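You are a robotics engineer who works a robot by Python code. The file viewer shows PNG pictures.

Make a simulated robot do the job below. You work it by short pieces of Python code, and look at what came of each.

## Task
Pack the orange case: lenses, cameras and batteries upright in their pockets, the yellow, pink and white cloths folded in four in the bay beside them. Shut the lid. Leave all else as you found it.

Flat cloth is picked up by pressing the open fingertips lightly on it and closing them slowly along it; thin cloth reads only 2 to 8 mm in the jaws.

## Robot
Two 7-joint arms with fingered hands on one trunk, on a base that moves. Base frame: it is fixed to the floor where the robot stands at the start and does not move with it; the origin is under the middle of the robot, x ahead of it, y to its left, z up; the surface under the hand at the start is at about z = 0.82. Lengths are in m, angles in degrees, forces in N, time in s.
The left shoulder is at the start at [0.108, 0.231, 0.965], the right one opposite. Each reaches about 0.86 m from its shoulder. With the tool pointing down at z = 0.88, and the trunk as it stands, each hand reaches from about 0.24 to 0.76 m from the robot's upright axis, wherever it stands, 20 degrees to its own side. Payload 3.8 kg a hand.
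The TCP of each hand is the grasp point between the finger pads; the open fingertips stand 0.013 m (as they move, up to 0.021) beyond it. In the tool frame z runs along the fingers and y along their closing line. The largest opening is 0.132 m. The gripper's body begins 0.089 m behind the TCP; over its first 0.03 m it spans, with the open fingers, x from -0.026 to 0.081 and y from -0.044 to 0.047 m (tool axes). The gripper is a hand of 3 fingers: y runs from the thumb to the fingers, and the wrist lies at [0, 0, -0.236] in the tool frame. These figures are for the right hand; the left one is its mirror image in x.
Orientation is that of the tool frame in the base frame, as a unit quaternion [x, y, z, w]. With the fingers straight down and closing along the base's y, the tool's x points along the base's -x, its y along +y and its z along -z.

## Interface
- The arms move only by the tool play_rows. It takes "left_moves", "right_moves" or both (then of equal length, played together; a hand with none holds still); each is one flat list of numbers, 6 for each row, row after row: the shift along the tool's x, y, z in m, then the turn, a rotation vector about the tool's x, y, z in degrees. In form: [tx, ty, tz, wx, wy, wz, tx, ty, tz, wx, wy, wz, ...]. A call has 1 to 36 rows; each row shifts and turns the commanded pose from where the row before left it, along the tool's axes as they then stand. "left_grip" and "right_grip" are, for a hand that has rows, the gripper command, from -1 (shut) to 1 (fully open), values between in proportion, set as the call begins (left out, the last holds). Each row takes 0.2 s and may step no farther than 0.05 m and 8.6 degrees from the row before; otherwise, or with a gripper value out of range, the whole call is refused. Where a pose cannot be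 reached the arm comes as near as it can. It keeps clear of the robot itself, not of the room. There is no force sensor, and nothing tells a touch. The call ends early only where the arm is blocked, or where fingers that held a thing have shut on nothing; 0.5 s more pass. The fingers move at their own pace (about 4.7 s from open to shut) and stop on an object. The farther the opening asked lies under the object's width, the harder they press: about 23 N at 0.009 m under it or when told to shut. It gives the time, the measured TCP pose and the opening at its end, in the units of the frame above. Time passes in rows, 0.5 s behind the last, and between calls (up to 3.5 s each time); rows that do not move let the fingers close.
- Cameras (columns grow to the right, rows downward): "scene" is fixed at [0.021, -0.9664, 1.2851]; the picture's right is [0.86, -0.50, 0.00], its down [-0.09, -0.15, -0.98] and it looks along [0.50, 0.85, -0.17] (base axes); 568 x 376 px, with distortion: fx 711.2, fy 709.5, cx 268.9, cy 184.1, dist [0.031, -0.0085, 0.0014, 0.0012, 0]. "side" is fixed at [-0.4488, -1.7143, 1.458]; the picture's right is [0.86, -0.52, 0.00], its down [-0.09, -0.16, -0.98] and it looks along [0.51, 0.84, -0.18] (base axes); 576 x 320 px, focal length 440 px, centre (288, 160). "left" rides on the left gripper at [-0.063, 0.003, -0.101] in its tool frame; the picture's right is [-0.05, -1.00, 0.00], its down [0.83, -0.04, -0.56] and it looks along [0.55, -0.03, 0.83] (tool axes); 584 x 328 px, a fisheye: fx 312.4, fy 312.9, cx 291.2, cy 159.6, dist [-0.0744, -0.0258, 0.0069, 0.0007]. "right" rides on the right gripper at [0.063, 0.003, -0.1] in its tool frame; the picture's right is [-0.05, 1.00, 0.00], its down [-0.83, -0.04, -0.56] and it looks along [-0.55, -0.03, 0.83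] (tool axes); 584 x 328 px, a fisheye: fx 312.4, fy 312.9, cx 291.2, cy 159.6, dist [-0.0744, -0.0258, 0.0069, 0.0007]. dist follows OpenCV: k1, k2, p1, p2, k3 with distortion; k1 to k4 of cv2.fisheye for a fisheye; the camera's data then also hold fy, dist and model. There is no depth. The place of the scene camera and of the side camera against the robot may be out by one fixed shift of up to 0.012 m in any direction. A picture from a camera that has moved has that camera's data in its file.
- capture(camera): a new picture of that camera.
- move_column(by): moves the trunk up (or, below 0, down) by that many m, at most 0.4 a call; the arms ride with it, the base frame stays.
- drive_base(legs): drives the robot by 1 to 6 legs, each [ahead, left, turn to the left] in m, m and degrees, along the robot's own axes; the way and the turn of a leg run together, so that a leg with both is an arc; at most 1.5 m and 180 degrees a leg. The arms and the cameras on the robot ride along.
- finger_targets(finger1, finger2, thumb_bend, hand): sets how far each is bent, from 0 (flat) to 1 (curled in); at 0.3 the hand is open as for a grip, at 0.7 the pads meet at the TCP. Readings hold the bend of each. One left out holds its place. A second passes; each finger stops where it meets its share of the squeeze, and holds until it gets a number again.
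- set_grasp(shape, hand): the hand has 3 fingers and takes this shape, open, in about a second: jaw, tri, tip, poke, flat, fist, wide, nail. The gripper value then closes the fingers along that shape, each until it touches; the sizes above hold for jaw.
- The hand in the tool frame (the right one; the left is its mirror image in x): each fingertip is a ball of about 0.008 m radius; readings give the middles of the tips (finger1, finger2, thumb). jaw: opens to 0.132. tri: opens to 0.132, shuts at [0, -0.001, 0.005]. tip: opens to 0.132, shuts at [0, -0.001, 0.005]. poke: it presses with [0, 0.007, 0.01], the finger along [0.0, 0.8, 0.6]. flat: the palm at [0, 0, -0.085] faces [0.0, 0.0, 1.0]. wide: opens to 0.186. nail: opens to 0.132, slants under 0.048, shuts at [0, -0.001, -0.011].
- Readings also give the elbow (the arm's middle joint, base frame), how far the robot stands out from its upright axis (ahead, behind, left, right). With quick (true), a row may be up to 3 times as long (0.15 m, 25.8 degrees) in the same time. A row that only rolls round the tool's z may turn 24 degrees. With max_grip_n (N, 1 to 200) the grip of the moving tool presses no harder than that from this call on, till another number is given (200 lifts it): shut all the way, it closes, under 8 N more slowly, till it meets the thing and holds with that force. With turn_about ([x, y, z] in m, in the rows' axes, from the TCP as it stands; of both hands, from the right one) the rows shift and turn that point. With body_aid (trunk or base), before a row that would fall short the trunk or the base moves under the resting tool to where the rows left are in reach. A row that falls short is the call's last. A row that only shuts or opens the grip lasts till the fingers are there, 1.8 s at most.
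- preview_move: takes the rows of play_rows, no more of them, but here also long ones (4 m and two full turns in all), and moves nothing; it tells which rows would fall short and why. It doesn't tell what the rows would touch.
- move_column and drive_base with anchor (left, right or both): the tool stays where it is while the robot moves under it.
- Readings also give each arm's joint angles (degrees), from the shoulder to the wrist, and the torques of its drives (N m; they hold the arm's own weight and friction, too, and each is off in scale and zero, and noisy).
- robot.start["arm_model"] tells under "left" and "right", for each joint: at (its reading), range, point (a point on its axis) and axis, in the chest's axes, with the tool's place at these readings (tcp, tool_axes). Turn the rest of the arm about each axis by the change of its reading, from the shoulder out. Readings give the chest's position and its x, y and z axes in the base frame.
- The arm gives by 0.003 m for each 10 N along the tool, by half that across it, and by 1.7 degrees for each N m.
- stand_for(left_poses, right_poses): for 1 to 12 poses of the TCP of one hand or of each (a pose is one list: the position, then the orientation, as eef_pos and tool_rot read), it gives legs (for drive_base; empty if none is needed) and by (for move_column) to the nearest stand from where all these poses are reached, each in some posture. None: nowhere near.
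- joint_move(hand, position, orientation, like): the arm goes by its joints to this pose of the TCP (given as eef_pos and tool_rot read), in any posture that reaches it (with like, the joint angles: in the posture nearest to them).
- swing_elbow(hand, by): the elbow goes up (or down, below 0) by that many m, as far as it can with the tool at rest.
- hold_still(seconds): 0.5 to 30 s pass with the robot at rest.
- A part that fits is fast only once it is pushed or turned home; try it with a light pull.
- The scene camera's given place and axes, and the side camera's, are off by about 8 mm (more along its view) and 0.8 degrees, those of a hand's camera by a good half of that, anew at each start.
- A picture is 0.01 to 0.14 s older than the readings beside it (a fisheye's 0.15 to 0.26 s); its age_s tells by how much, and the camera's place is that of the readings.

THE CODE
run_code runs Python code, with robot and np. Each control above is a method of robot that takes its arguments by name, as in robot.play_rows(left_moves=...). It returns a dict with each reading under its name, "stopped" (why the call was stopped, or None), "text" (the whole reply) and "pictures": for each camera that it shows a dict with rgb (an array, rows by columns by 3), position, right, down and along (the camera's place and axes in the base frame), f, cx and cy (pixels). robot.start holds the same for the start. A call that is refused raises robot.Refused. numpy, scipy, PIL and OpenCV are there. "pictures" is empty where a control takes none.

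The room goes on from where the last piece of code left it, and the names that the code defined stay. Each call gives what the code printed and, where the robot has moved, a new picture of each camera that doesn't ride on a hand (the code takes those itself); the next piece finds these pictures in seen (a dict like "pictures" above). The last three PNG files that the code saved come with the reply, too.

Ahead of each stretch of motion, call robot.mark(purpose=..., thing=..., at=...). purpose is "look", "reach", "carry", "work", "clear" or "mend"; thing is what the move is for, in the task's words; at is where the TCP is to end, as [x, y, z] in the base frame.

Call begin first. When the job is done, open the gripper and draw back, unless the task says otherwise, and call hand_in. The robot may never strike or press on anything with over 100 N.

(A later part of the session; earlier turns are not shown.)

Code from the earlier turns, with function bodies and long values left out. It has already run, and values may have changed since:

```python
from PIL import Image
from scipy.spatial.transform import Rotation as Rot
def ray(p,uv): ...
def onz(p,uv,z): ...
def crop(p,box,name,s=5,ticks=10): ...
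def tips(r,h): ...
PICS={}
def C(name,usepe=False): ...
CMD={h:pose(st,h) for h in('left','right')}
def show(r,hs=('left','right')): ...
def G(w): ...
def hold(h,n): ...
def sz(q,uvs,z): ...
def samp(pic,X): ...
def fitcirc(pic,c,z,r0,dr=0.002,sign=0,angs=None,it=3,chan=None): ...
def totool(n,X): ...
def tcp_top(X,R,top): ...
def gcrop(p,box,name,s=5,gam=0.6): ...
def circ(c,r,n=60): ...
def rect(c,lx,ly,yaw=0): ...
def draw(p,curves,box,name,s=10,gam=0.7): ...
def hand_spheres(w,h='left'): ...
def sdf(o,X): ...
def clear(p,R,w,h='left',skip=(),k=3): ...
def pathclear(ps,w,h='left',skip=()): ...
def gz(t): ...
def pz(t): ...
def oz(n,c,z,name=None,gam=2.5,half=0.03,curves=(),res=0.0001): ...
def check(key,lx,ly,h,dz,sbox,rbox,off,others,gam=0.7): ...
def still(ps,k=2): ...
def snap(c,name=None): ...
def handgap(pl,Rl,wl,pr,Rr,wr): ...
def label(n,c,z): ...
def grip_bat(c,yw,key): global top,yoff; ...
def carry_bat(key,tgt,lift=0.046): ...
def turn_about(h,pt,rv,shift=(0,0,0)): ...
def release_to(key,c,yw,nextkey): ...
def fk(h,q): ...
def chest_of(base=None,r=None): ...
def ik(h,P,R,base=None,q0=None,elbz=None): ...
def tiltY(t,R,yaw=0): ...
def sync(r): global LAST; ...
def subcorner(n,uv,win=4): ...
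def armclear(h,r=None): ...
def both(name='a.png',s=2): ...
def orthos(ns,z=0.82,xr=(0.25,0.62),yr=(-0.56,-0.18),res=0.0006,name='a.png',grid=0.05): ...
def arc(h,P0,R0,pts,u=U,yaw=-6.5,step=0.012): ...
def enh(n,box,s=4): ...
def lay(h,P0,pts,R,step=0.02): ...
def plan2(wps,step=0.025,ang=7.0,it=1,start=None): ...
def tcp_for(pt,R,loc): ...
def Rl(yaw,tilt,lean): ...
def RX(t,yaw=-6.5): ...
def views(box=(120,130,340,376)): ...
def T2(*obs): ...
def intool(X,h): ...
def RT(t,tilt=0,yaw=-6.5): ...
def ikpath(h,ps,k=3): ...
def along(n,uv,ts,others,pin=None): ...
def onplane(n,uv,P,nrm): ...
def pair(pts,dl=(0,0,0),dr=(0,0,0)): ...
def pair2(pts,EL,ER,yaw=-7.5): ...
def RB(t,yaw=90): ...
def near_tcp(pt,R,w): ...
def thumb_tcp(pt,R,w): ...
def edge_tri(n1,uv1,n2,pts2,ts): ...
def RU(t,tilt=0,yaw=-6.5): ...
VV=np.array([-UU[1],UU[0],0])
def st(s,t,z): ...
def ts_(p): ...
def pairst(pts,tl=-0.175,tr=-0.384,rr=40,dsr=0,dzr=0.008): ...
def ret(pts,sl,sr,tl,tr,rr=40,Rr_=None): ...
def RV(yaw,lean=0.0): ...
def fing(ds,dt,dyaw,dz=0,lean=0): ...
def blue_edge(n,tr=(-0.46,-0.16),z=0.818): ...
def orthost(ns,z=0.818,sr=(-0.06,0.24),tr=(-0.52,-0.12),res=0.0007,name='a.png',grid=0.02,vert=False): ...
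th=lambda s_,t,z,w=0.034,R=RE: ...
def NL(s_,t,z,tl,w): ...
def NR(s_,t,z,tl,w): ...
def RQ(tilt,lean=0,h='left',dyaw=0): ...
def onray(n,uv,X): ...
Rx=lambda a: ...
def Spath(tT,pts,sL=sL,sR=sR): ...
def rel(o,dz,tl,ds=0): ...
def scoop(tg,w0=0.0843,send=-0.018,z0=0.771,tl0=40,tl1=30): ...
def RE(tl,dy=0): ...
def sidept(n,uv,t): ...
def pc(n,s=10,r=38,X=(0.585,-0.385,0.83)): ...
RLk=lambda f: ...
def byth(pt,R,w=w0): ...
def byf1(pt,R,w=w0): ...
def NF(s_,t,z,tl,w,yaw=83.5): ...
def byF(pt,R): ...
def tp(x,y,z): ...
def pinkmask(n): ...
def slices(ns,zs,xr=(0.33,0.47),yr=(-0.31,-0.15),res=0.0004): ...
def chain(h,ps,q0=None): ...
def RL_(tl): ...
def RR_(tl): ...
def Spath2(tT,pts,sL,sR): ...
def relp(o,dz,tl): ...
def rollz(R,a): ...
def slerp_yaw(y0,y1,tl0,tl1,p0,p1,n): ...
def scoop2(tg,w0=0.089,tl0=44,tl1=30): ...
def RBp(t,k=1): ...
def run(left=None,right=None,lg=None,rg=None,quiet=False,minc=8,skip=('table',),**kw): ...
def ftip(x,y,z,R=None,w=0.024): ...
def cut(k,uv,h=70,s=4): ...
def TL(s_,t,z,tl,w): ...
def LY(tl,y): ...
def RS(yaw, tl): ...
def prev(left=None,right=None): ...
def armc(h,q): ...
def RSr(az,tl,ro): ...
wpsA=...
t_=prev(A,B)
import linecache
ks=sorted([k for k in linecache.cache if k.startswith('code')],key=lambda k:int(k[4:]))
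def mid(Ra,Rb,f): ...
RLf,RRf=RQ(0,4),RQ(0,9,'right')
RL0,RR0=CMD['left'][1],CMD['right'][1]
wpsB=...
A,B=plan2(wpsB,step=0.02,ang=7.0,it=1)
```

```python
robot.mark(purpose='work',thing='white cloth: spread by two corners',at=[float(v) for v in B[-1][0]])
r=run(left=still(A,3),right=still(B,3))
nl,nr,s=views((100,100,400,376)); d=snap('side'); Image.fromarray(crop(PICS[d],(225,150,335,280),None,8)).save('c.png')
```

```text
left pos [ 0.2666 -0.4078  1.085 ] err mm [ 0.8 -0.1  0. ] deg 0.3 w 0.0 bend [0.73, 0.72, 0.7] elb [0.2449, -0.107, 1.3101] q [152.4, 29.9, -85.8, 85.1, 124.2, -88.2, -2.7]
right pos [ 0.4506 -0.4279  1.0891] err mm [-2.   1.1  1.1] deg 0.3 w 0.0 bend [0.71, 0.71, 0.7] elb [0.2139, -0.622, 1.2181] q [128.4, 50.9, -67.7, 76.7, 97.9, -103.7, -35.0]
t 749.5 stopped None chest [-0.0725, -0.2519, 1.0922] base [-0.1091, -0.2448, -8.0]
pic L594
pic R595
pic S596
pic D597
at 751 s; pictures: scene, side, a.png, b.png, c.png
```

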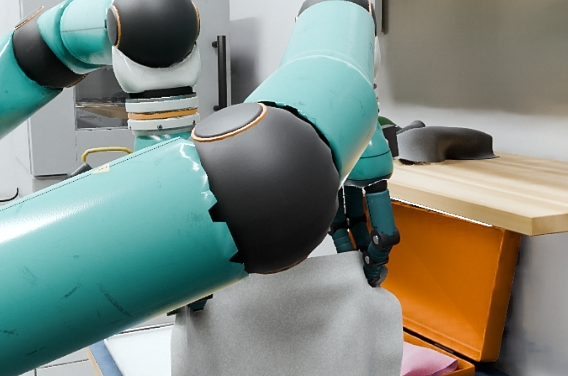

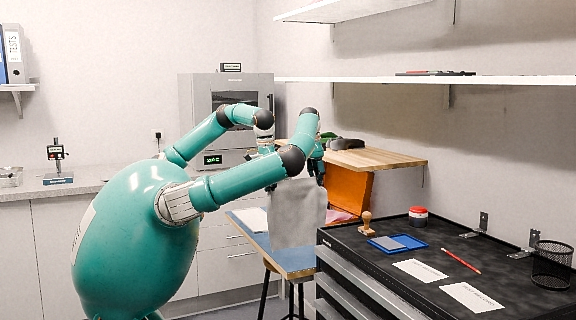

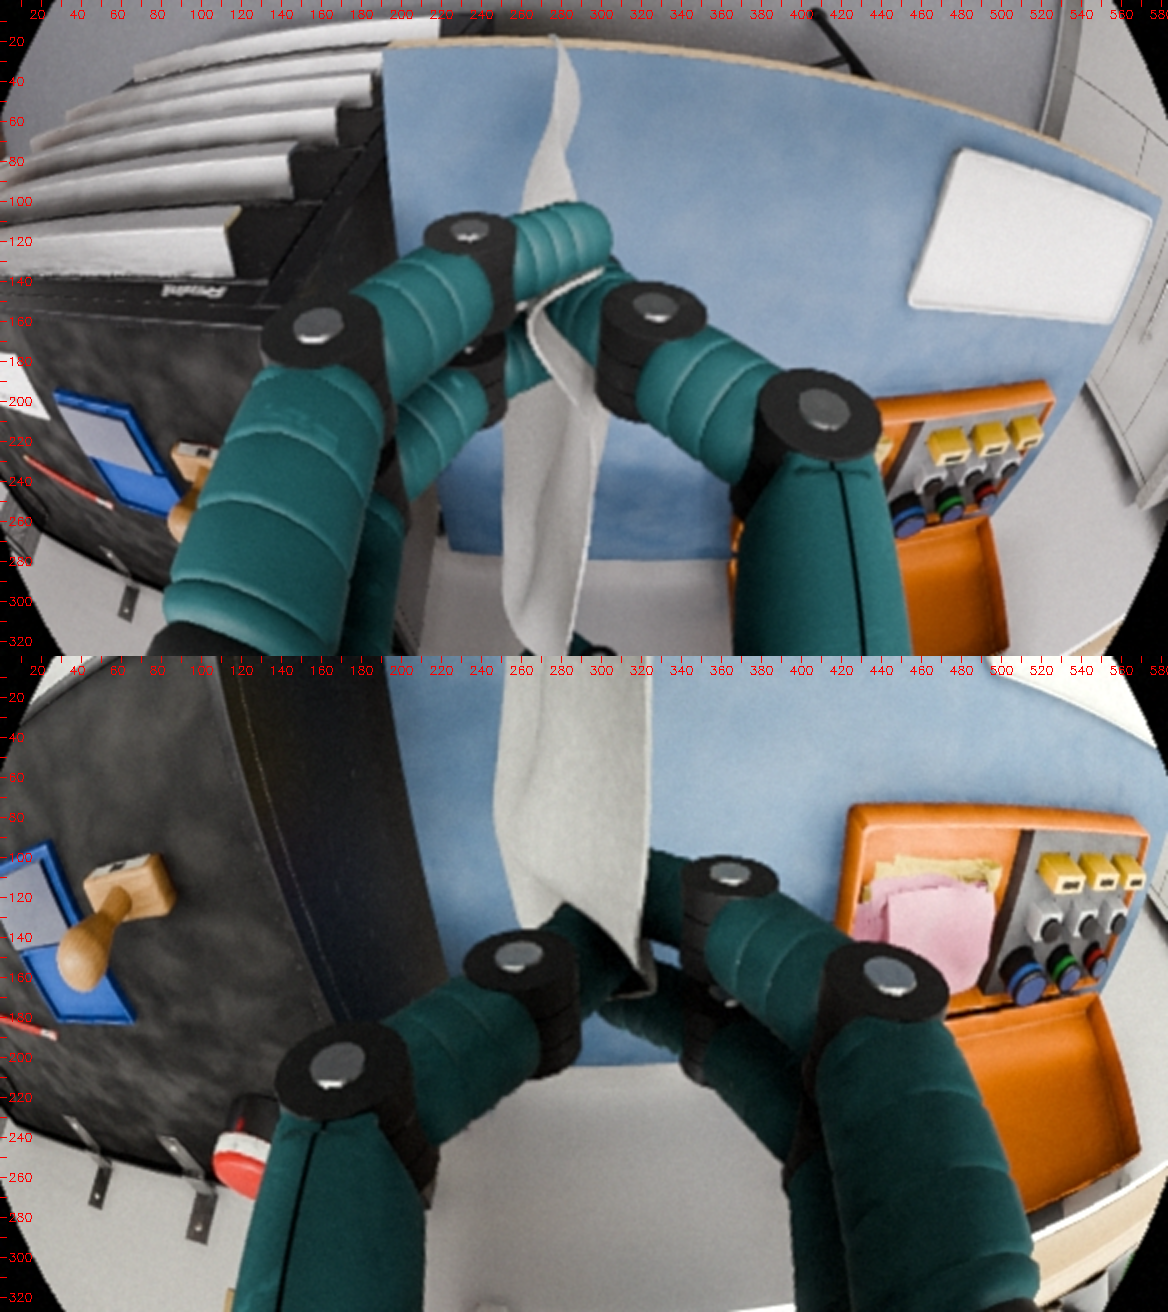

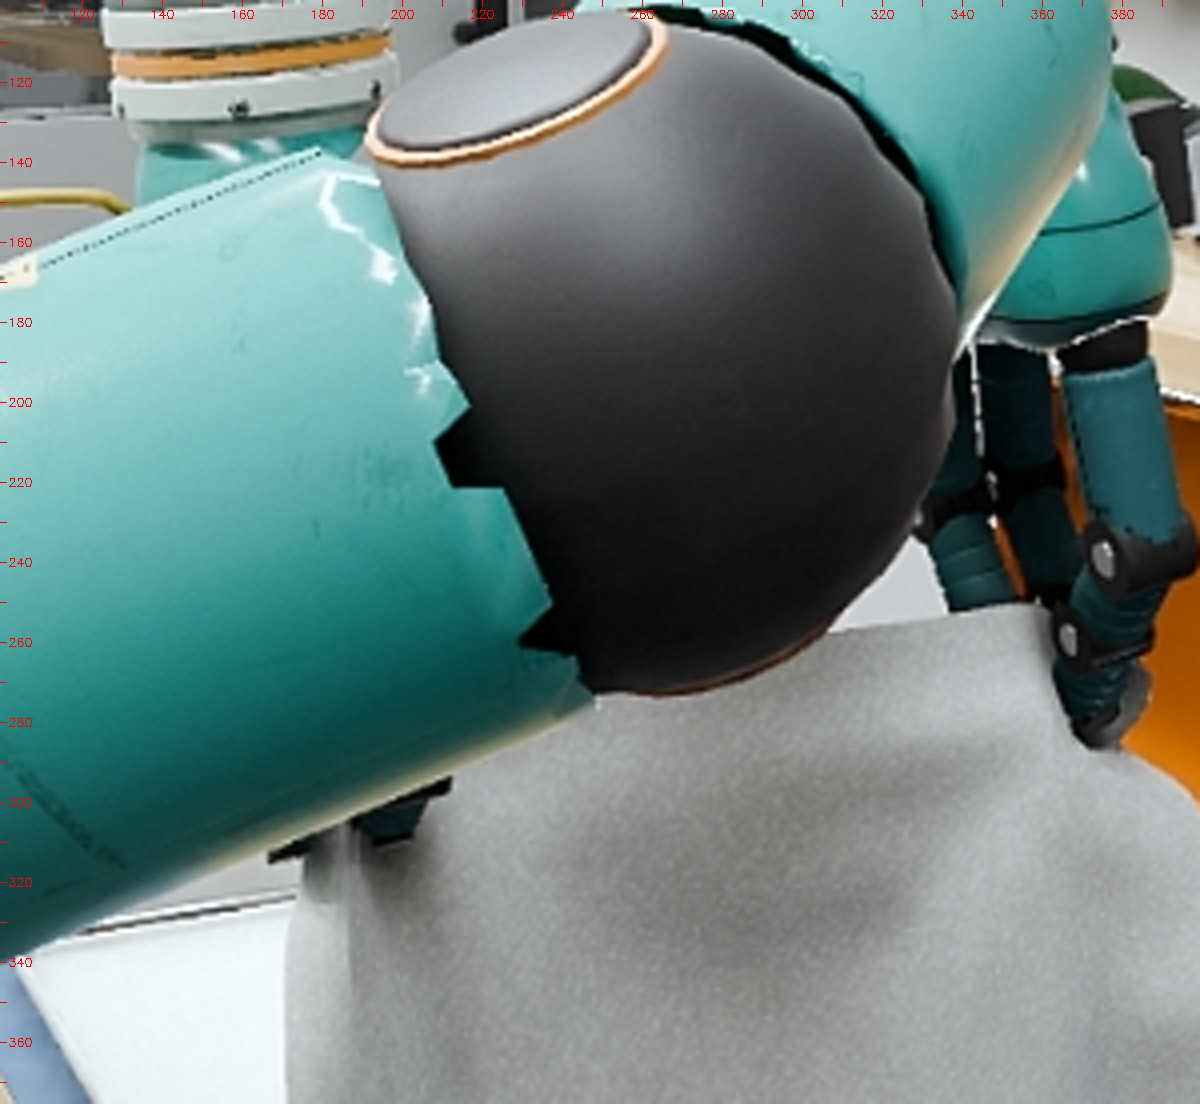

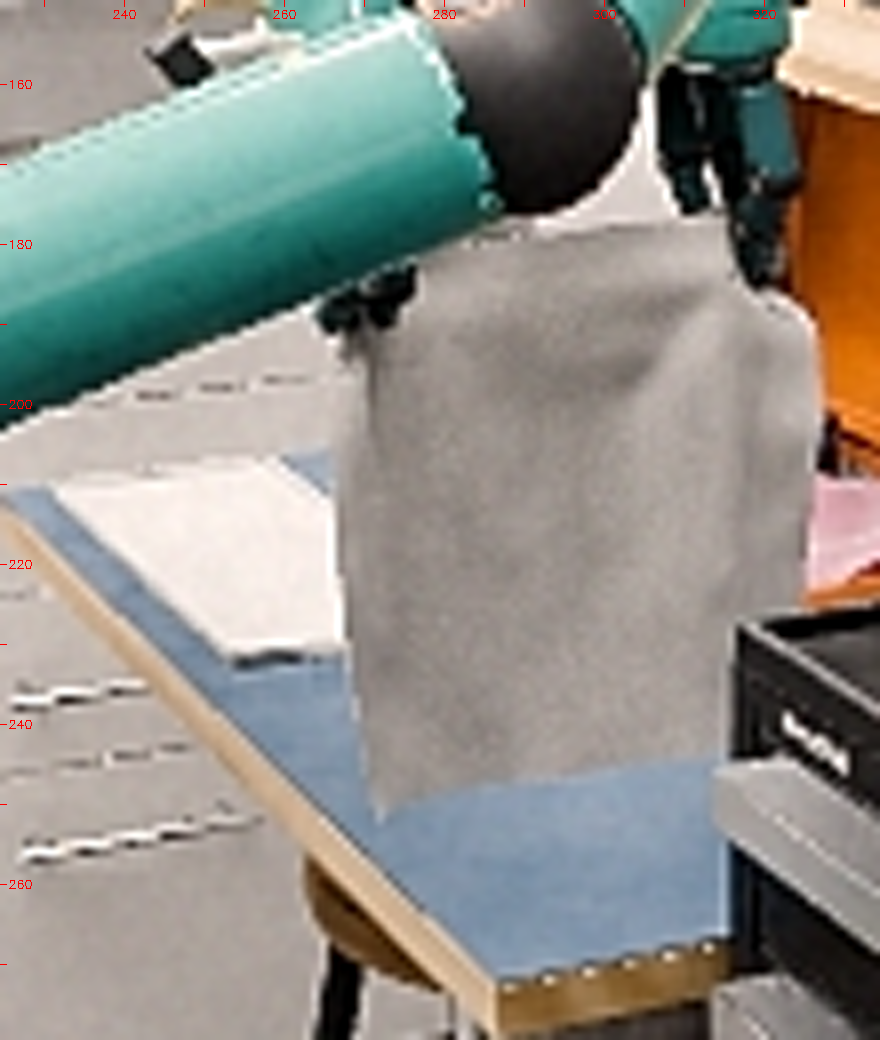

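```python
X=T2(('L594',(276,17)),('D597',(272,252.5))); print(ts_(X))
for uv in [(267,205),(267,215),(268,228),(270,242),(272,252),(280,249),(295,247),(315,244.5),(326.5,200),(325,224),(316,176),(290,178.5)]:
    o,d=ray(C('D597'),[uv]); k=(-0.375-VV@o)/(VV@d[0]); print(uv,ts_(o+k*d[0]))
for uv in [(172,325),(171,345),(172,372),(401,305),(404,340),(400,372),(361,251),(310,257)]:
    o,d=ray(C('S596'),[uv]); k=(-0.375-VV@o)/(VV@d[0]); print('S',uv,ts_(o+k*d[0]))
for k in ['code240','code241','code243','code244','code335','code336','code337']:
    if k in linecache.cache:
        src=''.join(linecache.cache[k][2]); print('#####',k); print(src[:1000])
print([k for k in PICS if k[0]=='D' and (385<int(k[1:])<400 or 515<int(k[1:])<530)])
```

```text
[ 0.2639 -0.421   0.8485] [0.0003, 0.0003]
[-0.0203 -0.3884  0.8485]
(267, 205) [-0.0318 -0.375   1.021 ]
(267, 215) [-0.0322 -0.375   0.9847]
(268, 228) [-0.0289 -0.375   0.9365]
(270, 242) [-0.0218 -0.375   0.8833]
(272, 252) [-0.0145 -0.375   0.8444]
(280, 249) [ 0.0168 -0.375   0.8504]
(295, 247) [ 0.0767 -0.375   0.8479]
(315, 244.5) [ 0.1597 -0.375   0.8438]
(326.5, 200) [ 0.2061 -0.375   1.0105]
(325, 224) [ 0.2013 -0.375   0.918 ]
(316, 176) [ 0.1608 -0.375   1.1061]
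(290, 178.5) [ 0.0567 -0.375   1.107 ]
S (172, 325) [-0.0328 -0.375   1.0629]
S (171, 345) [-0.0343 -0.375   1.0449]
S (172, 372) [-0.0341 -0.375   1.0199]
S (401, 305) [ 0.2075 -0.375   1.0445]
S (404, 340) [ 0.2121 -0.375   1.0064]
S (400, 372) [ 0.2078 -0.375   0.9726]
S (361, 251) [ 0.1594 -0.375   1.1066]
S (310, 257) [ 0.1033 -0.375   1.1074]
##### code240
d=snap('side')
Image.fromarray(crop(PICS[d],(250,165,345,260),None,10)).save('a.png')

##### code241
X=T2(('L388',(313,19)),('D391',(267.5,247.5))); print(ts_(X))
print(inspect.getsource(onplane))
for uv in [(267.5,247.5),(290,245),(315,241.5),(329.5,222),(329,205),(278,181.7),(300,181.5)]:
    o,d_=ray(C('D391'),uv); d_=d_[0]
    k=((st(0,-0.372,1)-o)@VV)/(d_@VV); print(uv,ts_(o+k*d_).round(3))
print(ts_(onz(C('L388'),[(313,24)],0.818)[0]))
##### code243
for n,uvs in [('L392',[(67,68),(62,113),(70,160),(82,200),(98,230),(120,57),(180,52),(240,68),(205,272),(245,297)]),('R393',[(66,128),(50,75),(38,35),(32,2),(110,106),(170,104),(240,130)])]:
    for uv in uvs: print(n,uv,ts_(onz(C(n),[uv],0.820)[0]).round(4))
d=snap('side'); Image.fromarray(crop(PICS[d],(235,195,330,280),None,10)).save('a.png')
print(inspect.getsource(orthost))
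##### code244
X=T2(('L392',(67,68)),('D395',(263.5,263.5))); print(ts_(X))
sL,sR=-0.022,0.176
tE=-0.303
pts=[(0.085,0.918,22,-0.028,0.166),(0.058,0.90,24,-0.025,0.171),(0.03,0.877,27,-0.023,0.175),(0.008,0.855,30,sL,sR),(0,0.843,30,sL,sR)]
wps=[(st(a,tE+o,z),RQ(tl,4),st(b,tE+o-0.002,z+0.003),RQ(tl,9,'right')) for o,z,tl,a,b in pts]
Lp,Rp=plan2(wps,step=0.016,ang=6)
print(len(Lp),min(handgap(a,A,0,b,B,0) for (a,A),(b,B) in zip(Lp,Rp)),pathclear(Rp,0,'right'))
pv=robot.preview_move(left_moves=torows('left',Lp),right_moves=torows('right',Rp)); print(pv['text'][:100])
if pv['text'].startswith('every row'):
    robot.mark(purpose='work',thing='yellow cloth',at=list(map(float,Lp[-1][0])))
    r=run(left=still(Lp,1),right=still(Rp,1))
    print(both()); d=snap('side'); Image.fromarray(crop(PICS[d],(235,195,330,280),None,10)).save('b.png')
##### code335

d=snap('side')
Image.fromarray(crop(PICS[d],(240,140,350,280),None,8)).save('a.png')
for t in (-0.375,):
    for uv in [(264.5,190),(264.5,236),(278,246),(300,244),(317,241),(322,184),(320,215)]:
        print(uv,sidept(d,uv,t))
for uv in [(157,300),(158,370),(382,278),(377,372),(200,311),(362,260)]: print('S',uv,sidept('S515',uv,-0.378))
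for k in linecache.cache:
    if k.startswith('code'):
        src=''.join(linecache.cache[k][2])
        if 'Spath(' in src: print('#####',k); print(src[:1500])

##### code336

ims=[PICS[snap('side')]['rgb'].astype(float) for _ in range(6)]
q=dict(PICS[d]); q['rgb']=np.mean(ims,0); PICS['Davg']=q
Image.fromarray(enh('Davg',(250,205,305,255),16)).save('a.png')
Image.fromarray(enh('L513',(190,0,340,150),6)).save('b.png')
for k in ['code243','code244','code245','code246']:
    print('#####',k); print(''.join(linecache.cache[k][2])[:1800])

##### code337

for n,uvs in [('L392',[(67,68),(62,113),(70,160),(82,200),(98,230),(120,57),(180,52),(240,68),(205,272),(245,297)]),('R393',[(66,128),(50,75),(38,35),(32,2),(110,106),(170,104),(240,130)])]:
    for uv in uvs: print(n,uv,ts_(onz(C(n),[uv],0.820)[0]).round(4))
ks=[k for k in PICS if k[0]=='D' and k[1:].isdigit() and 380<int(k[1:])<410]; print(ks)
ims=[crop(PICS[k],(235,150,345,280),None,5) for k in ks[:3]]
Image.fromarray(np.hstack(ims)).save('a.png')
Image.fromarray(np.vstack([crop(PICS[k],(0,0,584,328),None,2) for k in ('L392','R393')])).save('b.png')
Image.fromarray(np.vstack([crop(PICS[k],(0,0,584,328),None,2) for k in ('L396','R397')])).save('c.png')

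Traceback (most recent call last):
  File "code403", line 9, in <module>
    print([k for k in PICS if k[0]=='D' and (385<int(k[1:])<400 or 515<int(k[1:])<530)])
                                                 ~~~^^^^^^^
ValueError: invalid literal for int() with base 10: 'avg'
at 751 s; pictures: none, as the robot has not moved
```

```python
X=T2(('L388',(313,19)),('D391',(267.5,247.5))); print('yellow corner',ts_(X), 'hands',ts_(PICS['D391']['r']['left_eef_pos']),ts_(PICS['D391']['r']['right_eef_pos']))
for uv in [(267.5,247.5),(290,245),(315,241.5),(329.5,222),(329,205),(278,181.7),(300,181.5)]:
    print(uv,sidept('D391',uv,-0.375))
print('pink')
for uv in [(264.5,190),(264.5,236),(278,246),(300,244),(317,241),(322,184),(320,215)]: print(uv,sidept('Davg',uv,-0.375))
for n,uvs in [('L392',[(67,68),(62,113),(70,160),(82,200),(98,230),(120,57),(180,52),(240,68)]),('R393',[(66,128),(50,75),(38,35),(32,2),(110,106),(170,104),(240,130)])]:
    for uv in uvs: print(n,uv,ts_(onz(C(n),[uv],0.820)[0]).round(4))
ims=[crop(PICS[k],(235,150,345,280),None,5) for k in ('D391','D597')]
Image.fromarray(np.hstack(ims)).save('a.png')
Image.fromarray(np.vstack([crop(PICS[k],(0,0,584,328),None,2) for k in ('L392','R393')])).save('b.png')
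Image.fromarray(np.vstack([crop(PICS[k],(0,0,584,328),None,2) for k in ('L396','R397')])).save('c.png')
```

```text
[ 0.2668 -0.3822  0.8533] [0.0004, 0.0004]
yellow corner [-0.0218 -0.3496  0.8533] hands [-0.019  -0.3755  1.0853] [ 0.1736 -0.3755  1.0879]
(267.5, 247.5) [-0.0316 -0.375   0.8643]
(290, 245) [ 0.0566 -0.375   0.859 ]
(315, 241.5) [ 0.1595 -0.375   0.8556]
(329.5, 222) [ 0.2205 -0.375   0.923 ]
(329, 205) [ 0.2172 -0.375   0.9898]
(278, 181.7) [ 0.0105 -0.375   1.1001]
(300, 181.5) [ 0.0961 -0.375   1.0921]
pink
(264.5, 190) [-0.0405 -0.375   1.0758]
(264.5, 236) [-0.0425 -0.375   0.909 ]
(278, 246) [ 0.009  -0.375   0.8632]
(300, 244) [ 0.0971 -0.375   0.8561]
(317, 241) [ 0.168  -0.375   0.8562]
(322, 184) [ 0.1861 -0.375   1.0736]
(320, 215) [ 0.1794 -0.375   0.9561]
L392 (67, 68) [-0.0434 -0.3323  0.82  ]
L392 (62, 113) [-0.0089 -0.346   0.82  ]
L392 (70, 160) [ 0.0347 -0.3528  0.82  ]
L392 (82, 200) [ 0.0798 -0.3578  0.82  ]
L392 (98, 230) [ 0.1221 -0.3565  0.82  ]
L392 (120, 57) [-0.041  -0.2871  0.82  ]
L392 (180, 52) [-0.0367 -0.2432  0.82  ]
L392 (240, 68) [-0.0192 -0.2006  0.82  ]
R393 (66, 128) [ 0.1945 -0.3512  0.82  ]
R393 (50, 75) [ 0.1472 -0.3484  0.82  ]
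R393 (38, 35) [ 0.1124 -0.3507  0.82  ]
R393 (32, 2) [ 0.0837 -0.3521  0.82  ]
R393 (110, 106) [ 0.1891 -0.3064  0.82  ]
R393 (170, 104) [ 0.2013 -0.2609  0.82  ]
R393 (240, 130) [ 0.2392 -0.2115  0.82  ]
at 751 s; pictures: a.png, b.png, c.png
```

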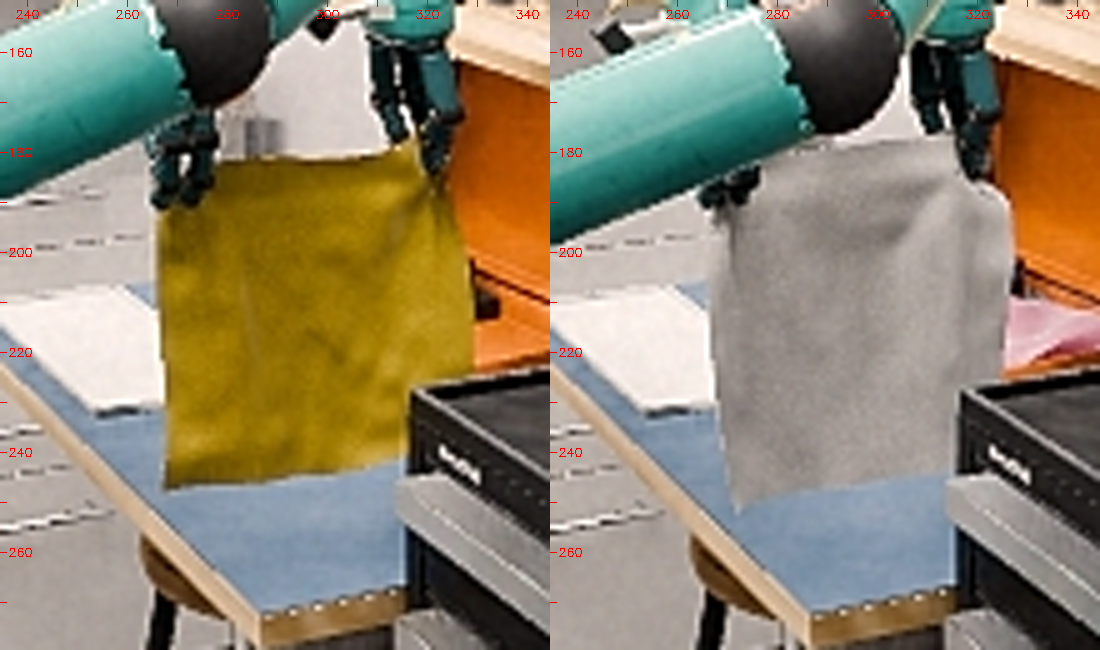

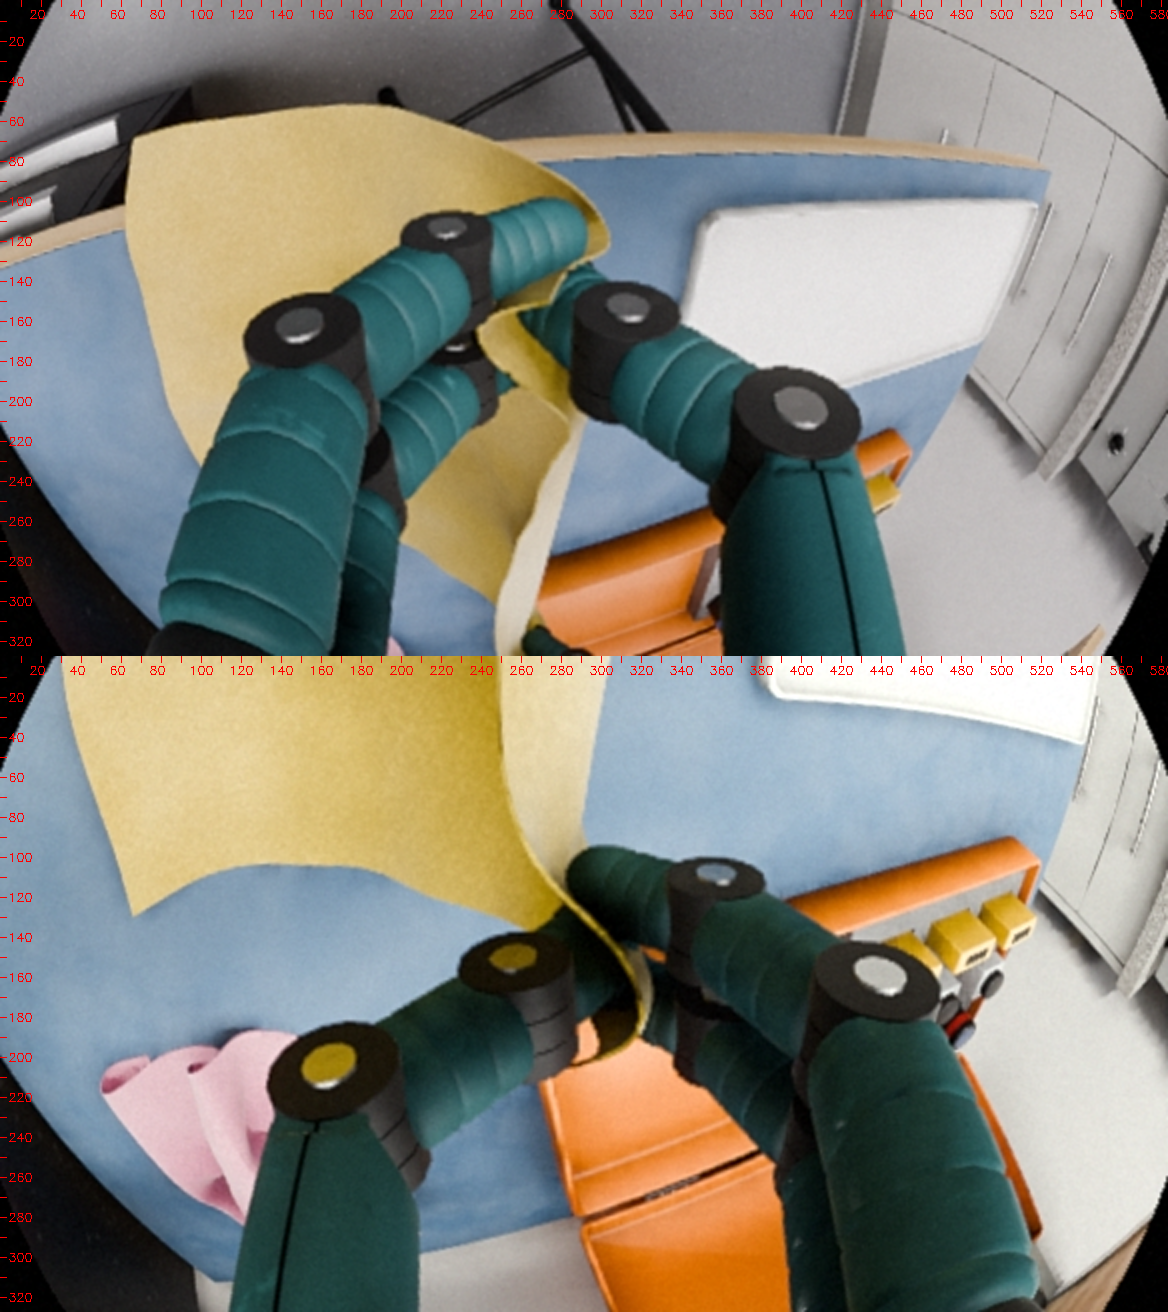

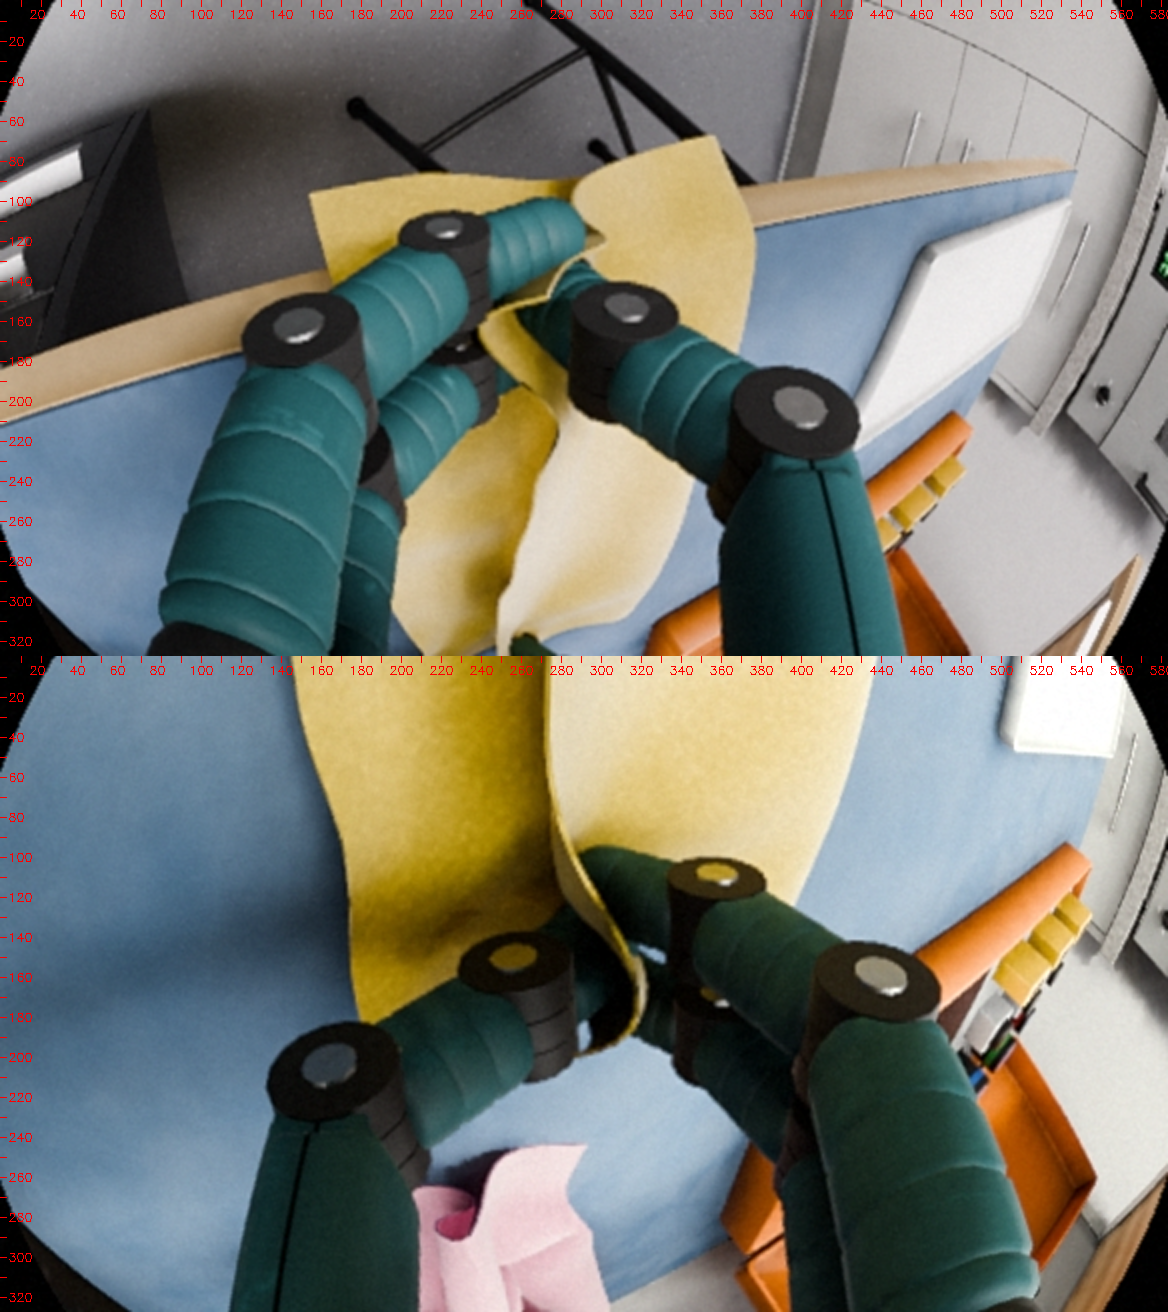

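```python
sL,sR=-0.031,0.157
tT=-0.345
wps=Spath(tT,[(-0.022,1.068,1),(0.0,1.043,4),(0.072,0.989,12),(0.142,0.941,20)],sL,sR)
Lp,Rp=plan2(wps,step=0.02,ang=6)
print(len(Lp),min(handgap(a,A_,0,b,B_,0) for (a,A_),(b,B_) in zip(Lp,Rp)),pathclear(Rp,0,'right'))
t_=prev(Lp,Rp); print(t_[:60]); assert t_.startswith('every row')
robot.mark(purpose='work',thing='white cloth: first fold',at=list(map(float,Lp[-1][0])))
r=run(left=still(Lp,2),right=still(Rp,2))
nl,nr=both(); d=snap('side'); Image.fromarray(crop(PICS[d],(235,195,330,280),None,10)).save('b.png')
orthost([nl,nr],0.820,(-0.06,0.24),(-0.42,-0.16),0.0005,'c.png')
```

```text
13 0.03060259114250765 [('shelf', 60.6), ('table', 110.6), ('wallF', 131.6), ('wallR', 133.2)]
every row is in reach
left fingertips at the last pose, as n
left pos [ 0.2746 -0.2354  0.9411] err mm [0.3 0.2 0.1] deg 0.3 w 0.0 bend [0.73, 0.72, 0.7] elb [0.2811, -0.039, 1.2759] q [144.2, 41.1, -100.4, 115.5, 113.0, -85.6, 6.6]
right pos [ 0.4595 -0.2556  0.9446] err mm [-1.6  1.2  1.6] deg 0.4 w 0.0 bend [0.71, 0.71, 0.7] elb [0.252, -0.5791, 1.122] q [112.9, 37.9, -66.8, 83.2, 90.9, -76.0, -22.8]
t 754.5 stopped None chest [-0.073, -0.2524, 1.0931] base [-0.1091, -0.2448, -8.0]
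pic L598
pic R599
pic D600
at 755 s; pictures: scene, side, a.png, b.png, c.png
```

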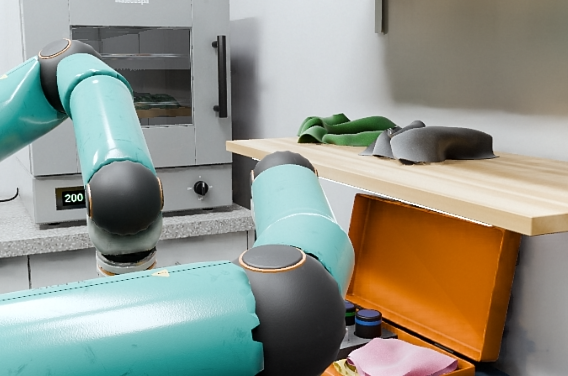

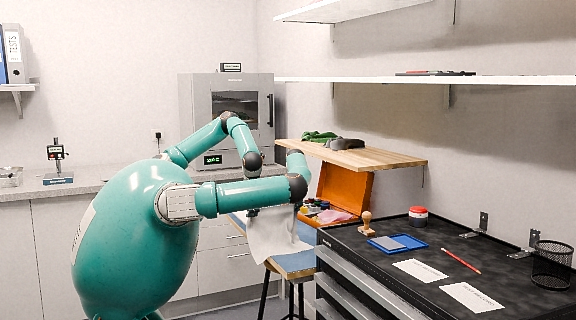

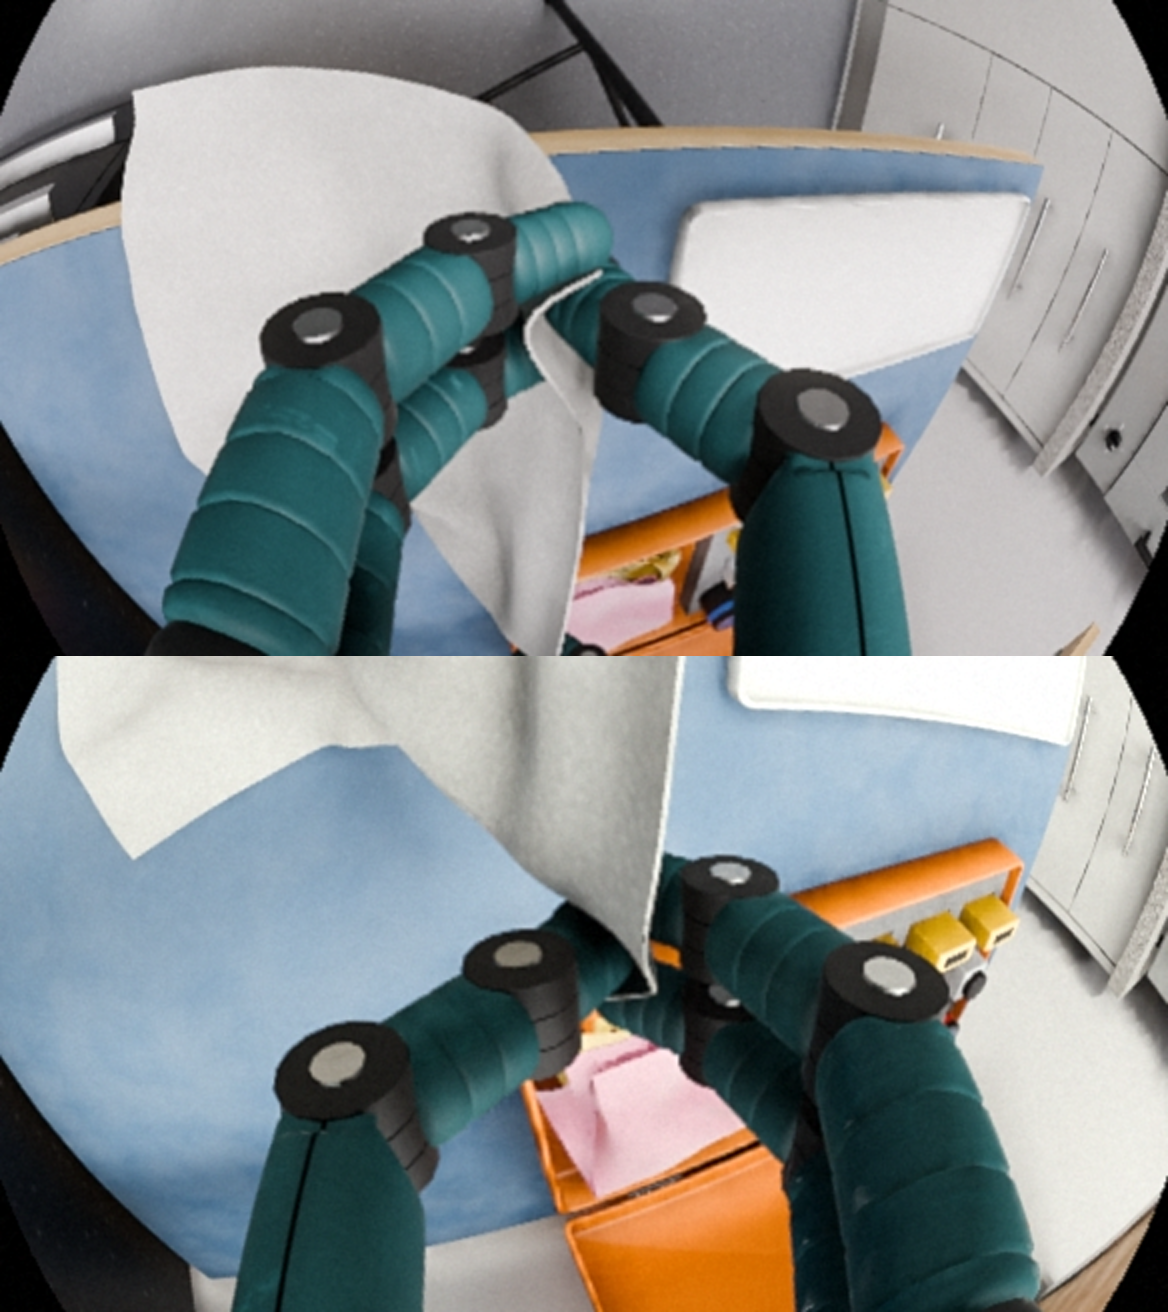

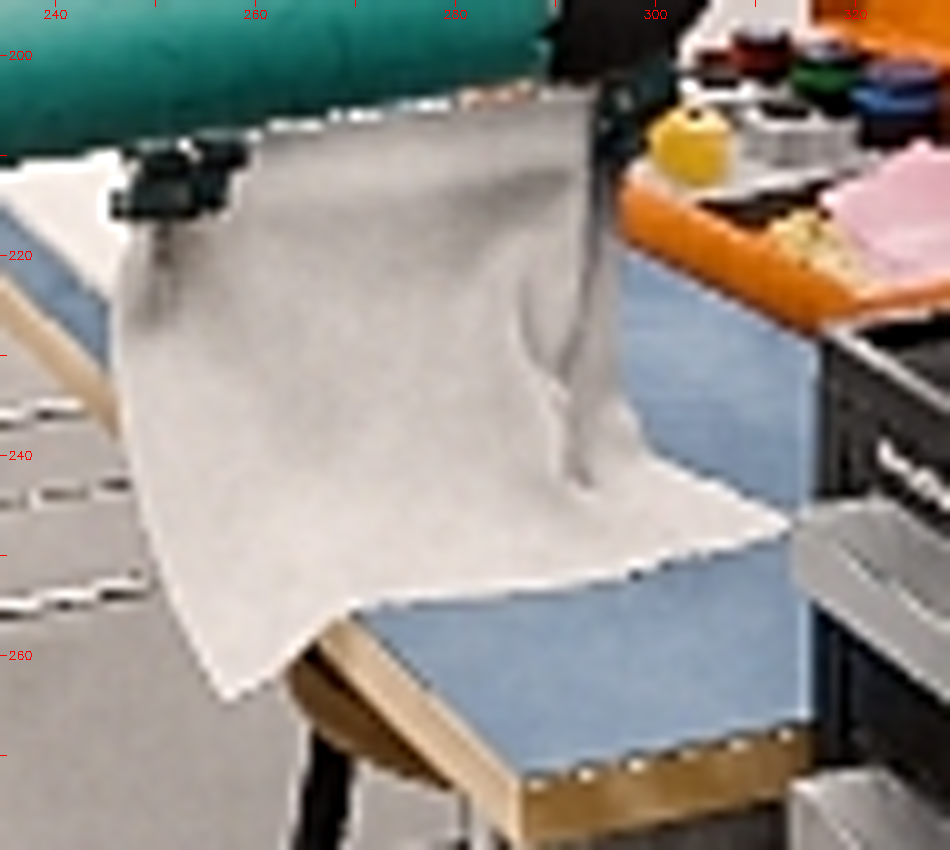

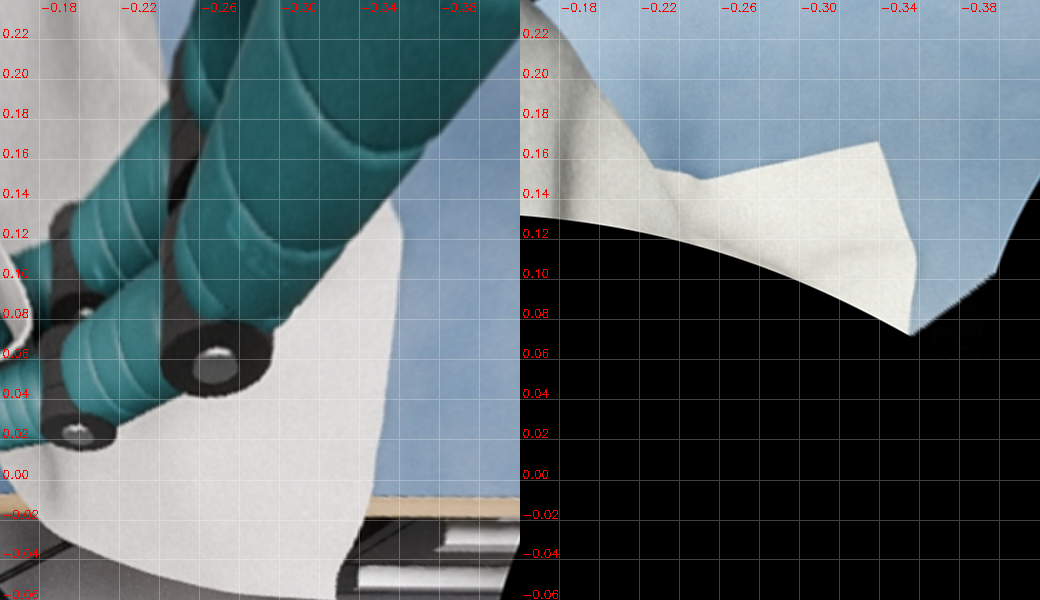

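```python
X=T2(('L598',(66.5,46)),('D600',(257,264.5))); print('near corner',ts_(X))
X=T2(('R599',(67,101)),('D600',(314,246.5))); print('far corner',ts_(X), ts_(onz(C('R599'),[(67,101)],0.820)[0]))
Dedge=[(257,264.5),(253.5,258),(250,251),(247.5,242),(246,232),(245.7,224),(247,219)]
for uv in [(95,37),(130,33.5),(170,35),(210,42),(240,50),(262,62),(278,85)]:
    X=edge_tri('L598',uv,'D600',Dedge,np.arange(0.10,0.35,0.001)); print('   ',ts_(X).round(4))
for n,uvs in [('L598',[(61,100),(64,135),(74,175),(85,210),(95,232)]),('R599',[(67,101),(48,72),(31,45),(29,20),(29,2),(110,72),(165,45),(198,44)])]:
    for uv in uvs: print(n,uv,ts_(onz(C(n),[uv],0.820)[0]).round(4))
Image.fromarray(enh('R599',(10,0,350,180),3)).save('a.png')
Image.fromarray(enh('L598',(40,20,320,328),3)).save('b.png')
```

```text
[ 0.2339 -0.3674  0.7908] [0.0025, 0.0025]
near corner [-0.0562 -0.3386  0.7908]
[ 0.4608 -0.394   0.8195] [0.0025, 0.0025]
far corner [ 0.1723 -0.3393  0.8195] [ 0.1694 -0.3378  0.82  ]
(95, 37) [ 0.2212 -0.3013  0.9087] px 0.0 [246. 229.]
    [-0.0764 -0.2744  0.9087]
(130, 33.5) [ 0.2483 -0.3096  0.7869] px 0.0 [254. 259.]
    [-0.0485 -0.2795  0.7869]
(170, 35) [ 0.2624 -0.2778  0.7754] px 0.0 [254. 258.]
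    [-0.038  -0.2463  0.7754]
(210, 42) [ 0.2865 -0.243   0.7446] px 0.0 [255. 261.]
    [-0.018  -0.209   0.7446]
(240, 50) [ 0.2511 -0.2382  0.8898] px 0.0 [246. 227.]
    [-0.0538 -0.2083  0.8898]
(262, 62) [ 0.255  -0.2305  0.9015] px 0.0 [246. 224.]
    [-0.0507 -0.2002  0.9015]
(278, 85) [ 0.2611 -0.2278  0.9163] px 0.0 [247. 220.]
    [-0.045  -0.1968  0.9163]
L598 (61, 100) [-0.0178 -0.3413  0.82  ]
L598 (64, 135) [ 0.0132 -0.3481  0.82  ]
L598 (74, 175) [ 0.0547 -0.353   0.82  ]
L598 (85, 210) [ 0.0982 -0.3585  0.82  ]
L598 (95, 232) [ 0.1312 -0.3605  0.82  ]
R599 (67, 101) [ 0.1694 -0.3378  0.82  ]
R599 (48, 72) [ 0.1397 -0.3469  0.82  ]
R599 (31, 45) [ 0.1113 -0.3573  0.82  ]
R599 (29, 20) [ 0.0903 -0.355   0.82  ]
R599 (29, 2) [ 0.0754 -0.353   0.82  ]
R599 (110, 72) [ 0.1592 -0.2943  0.82  ]
R599 (165, 45) [ 0.1512 -0.2501  0.82  ]
R599 (198, 44) [ 0.1563 -0.2271  0.82  ]
at 755 s; pictures: a.png, b.png
```

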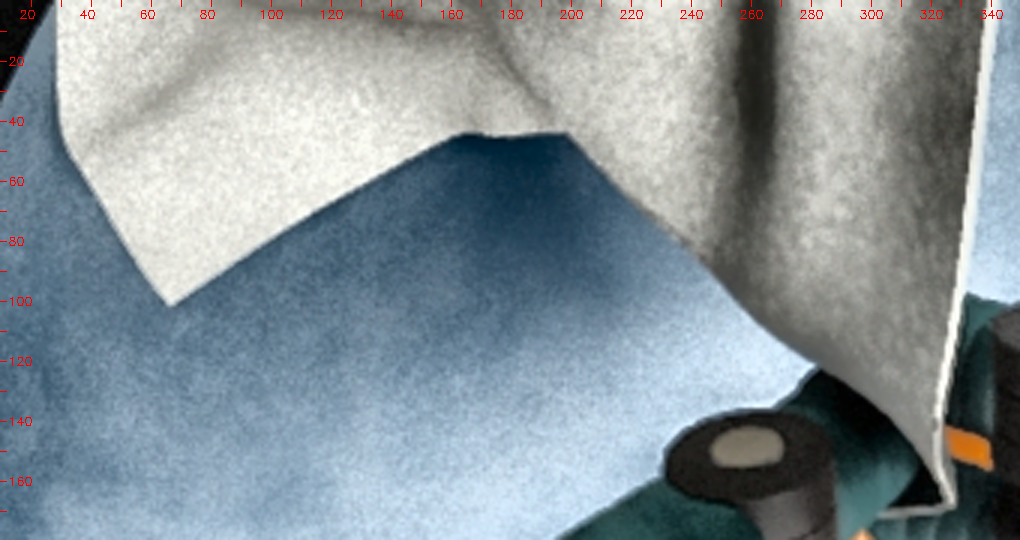

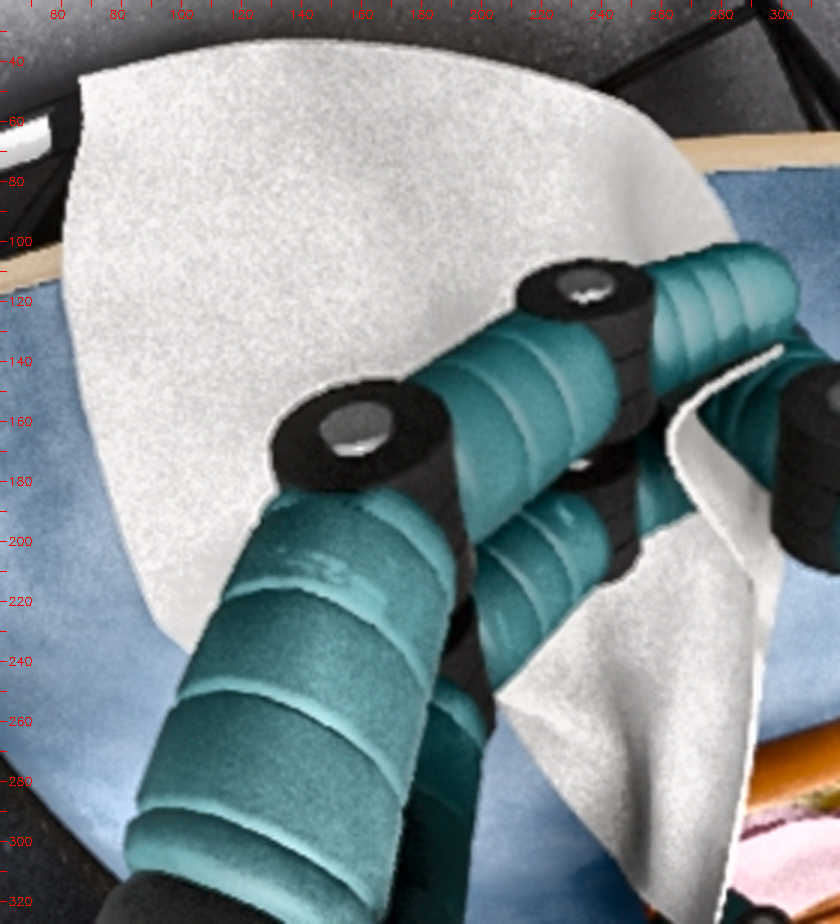

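```python
ks=[k for k in PICS if k[1:].isdigit() and (395<int(k[1:])<404 or 526<int(k[1:])<536)]; print(ks)
orthost(['L399','R400'],0.822,(-0.06,0.24),(-0.42,-0.16),0.0005,'a.png')
orthost(['L530','R531'],0.822,(-0.06,0.24),(-0.42,-0.16),0.0005,'b.png')
Image.fromarray(np.hstack([crop(PICS[k],(235,215,330,280),None,6) for k in ('D401','D532')])).save('c.png')
```

```text
['L396', 'R397', 'D398', 'L399', 'R400', 'D401', 'L402', 'D403', 'L527', 'R528', 'D529', 'L530', 'R531', 'D532', 'L533', 'D534', 'L535']
at 755 s; pictures: a.png, b.png, c.png
```

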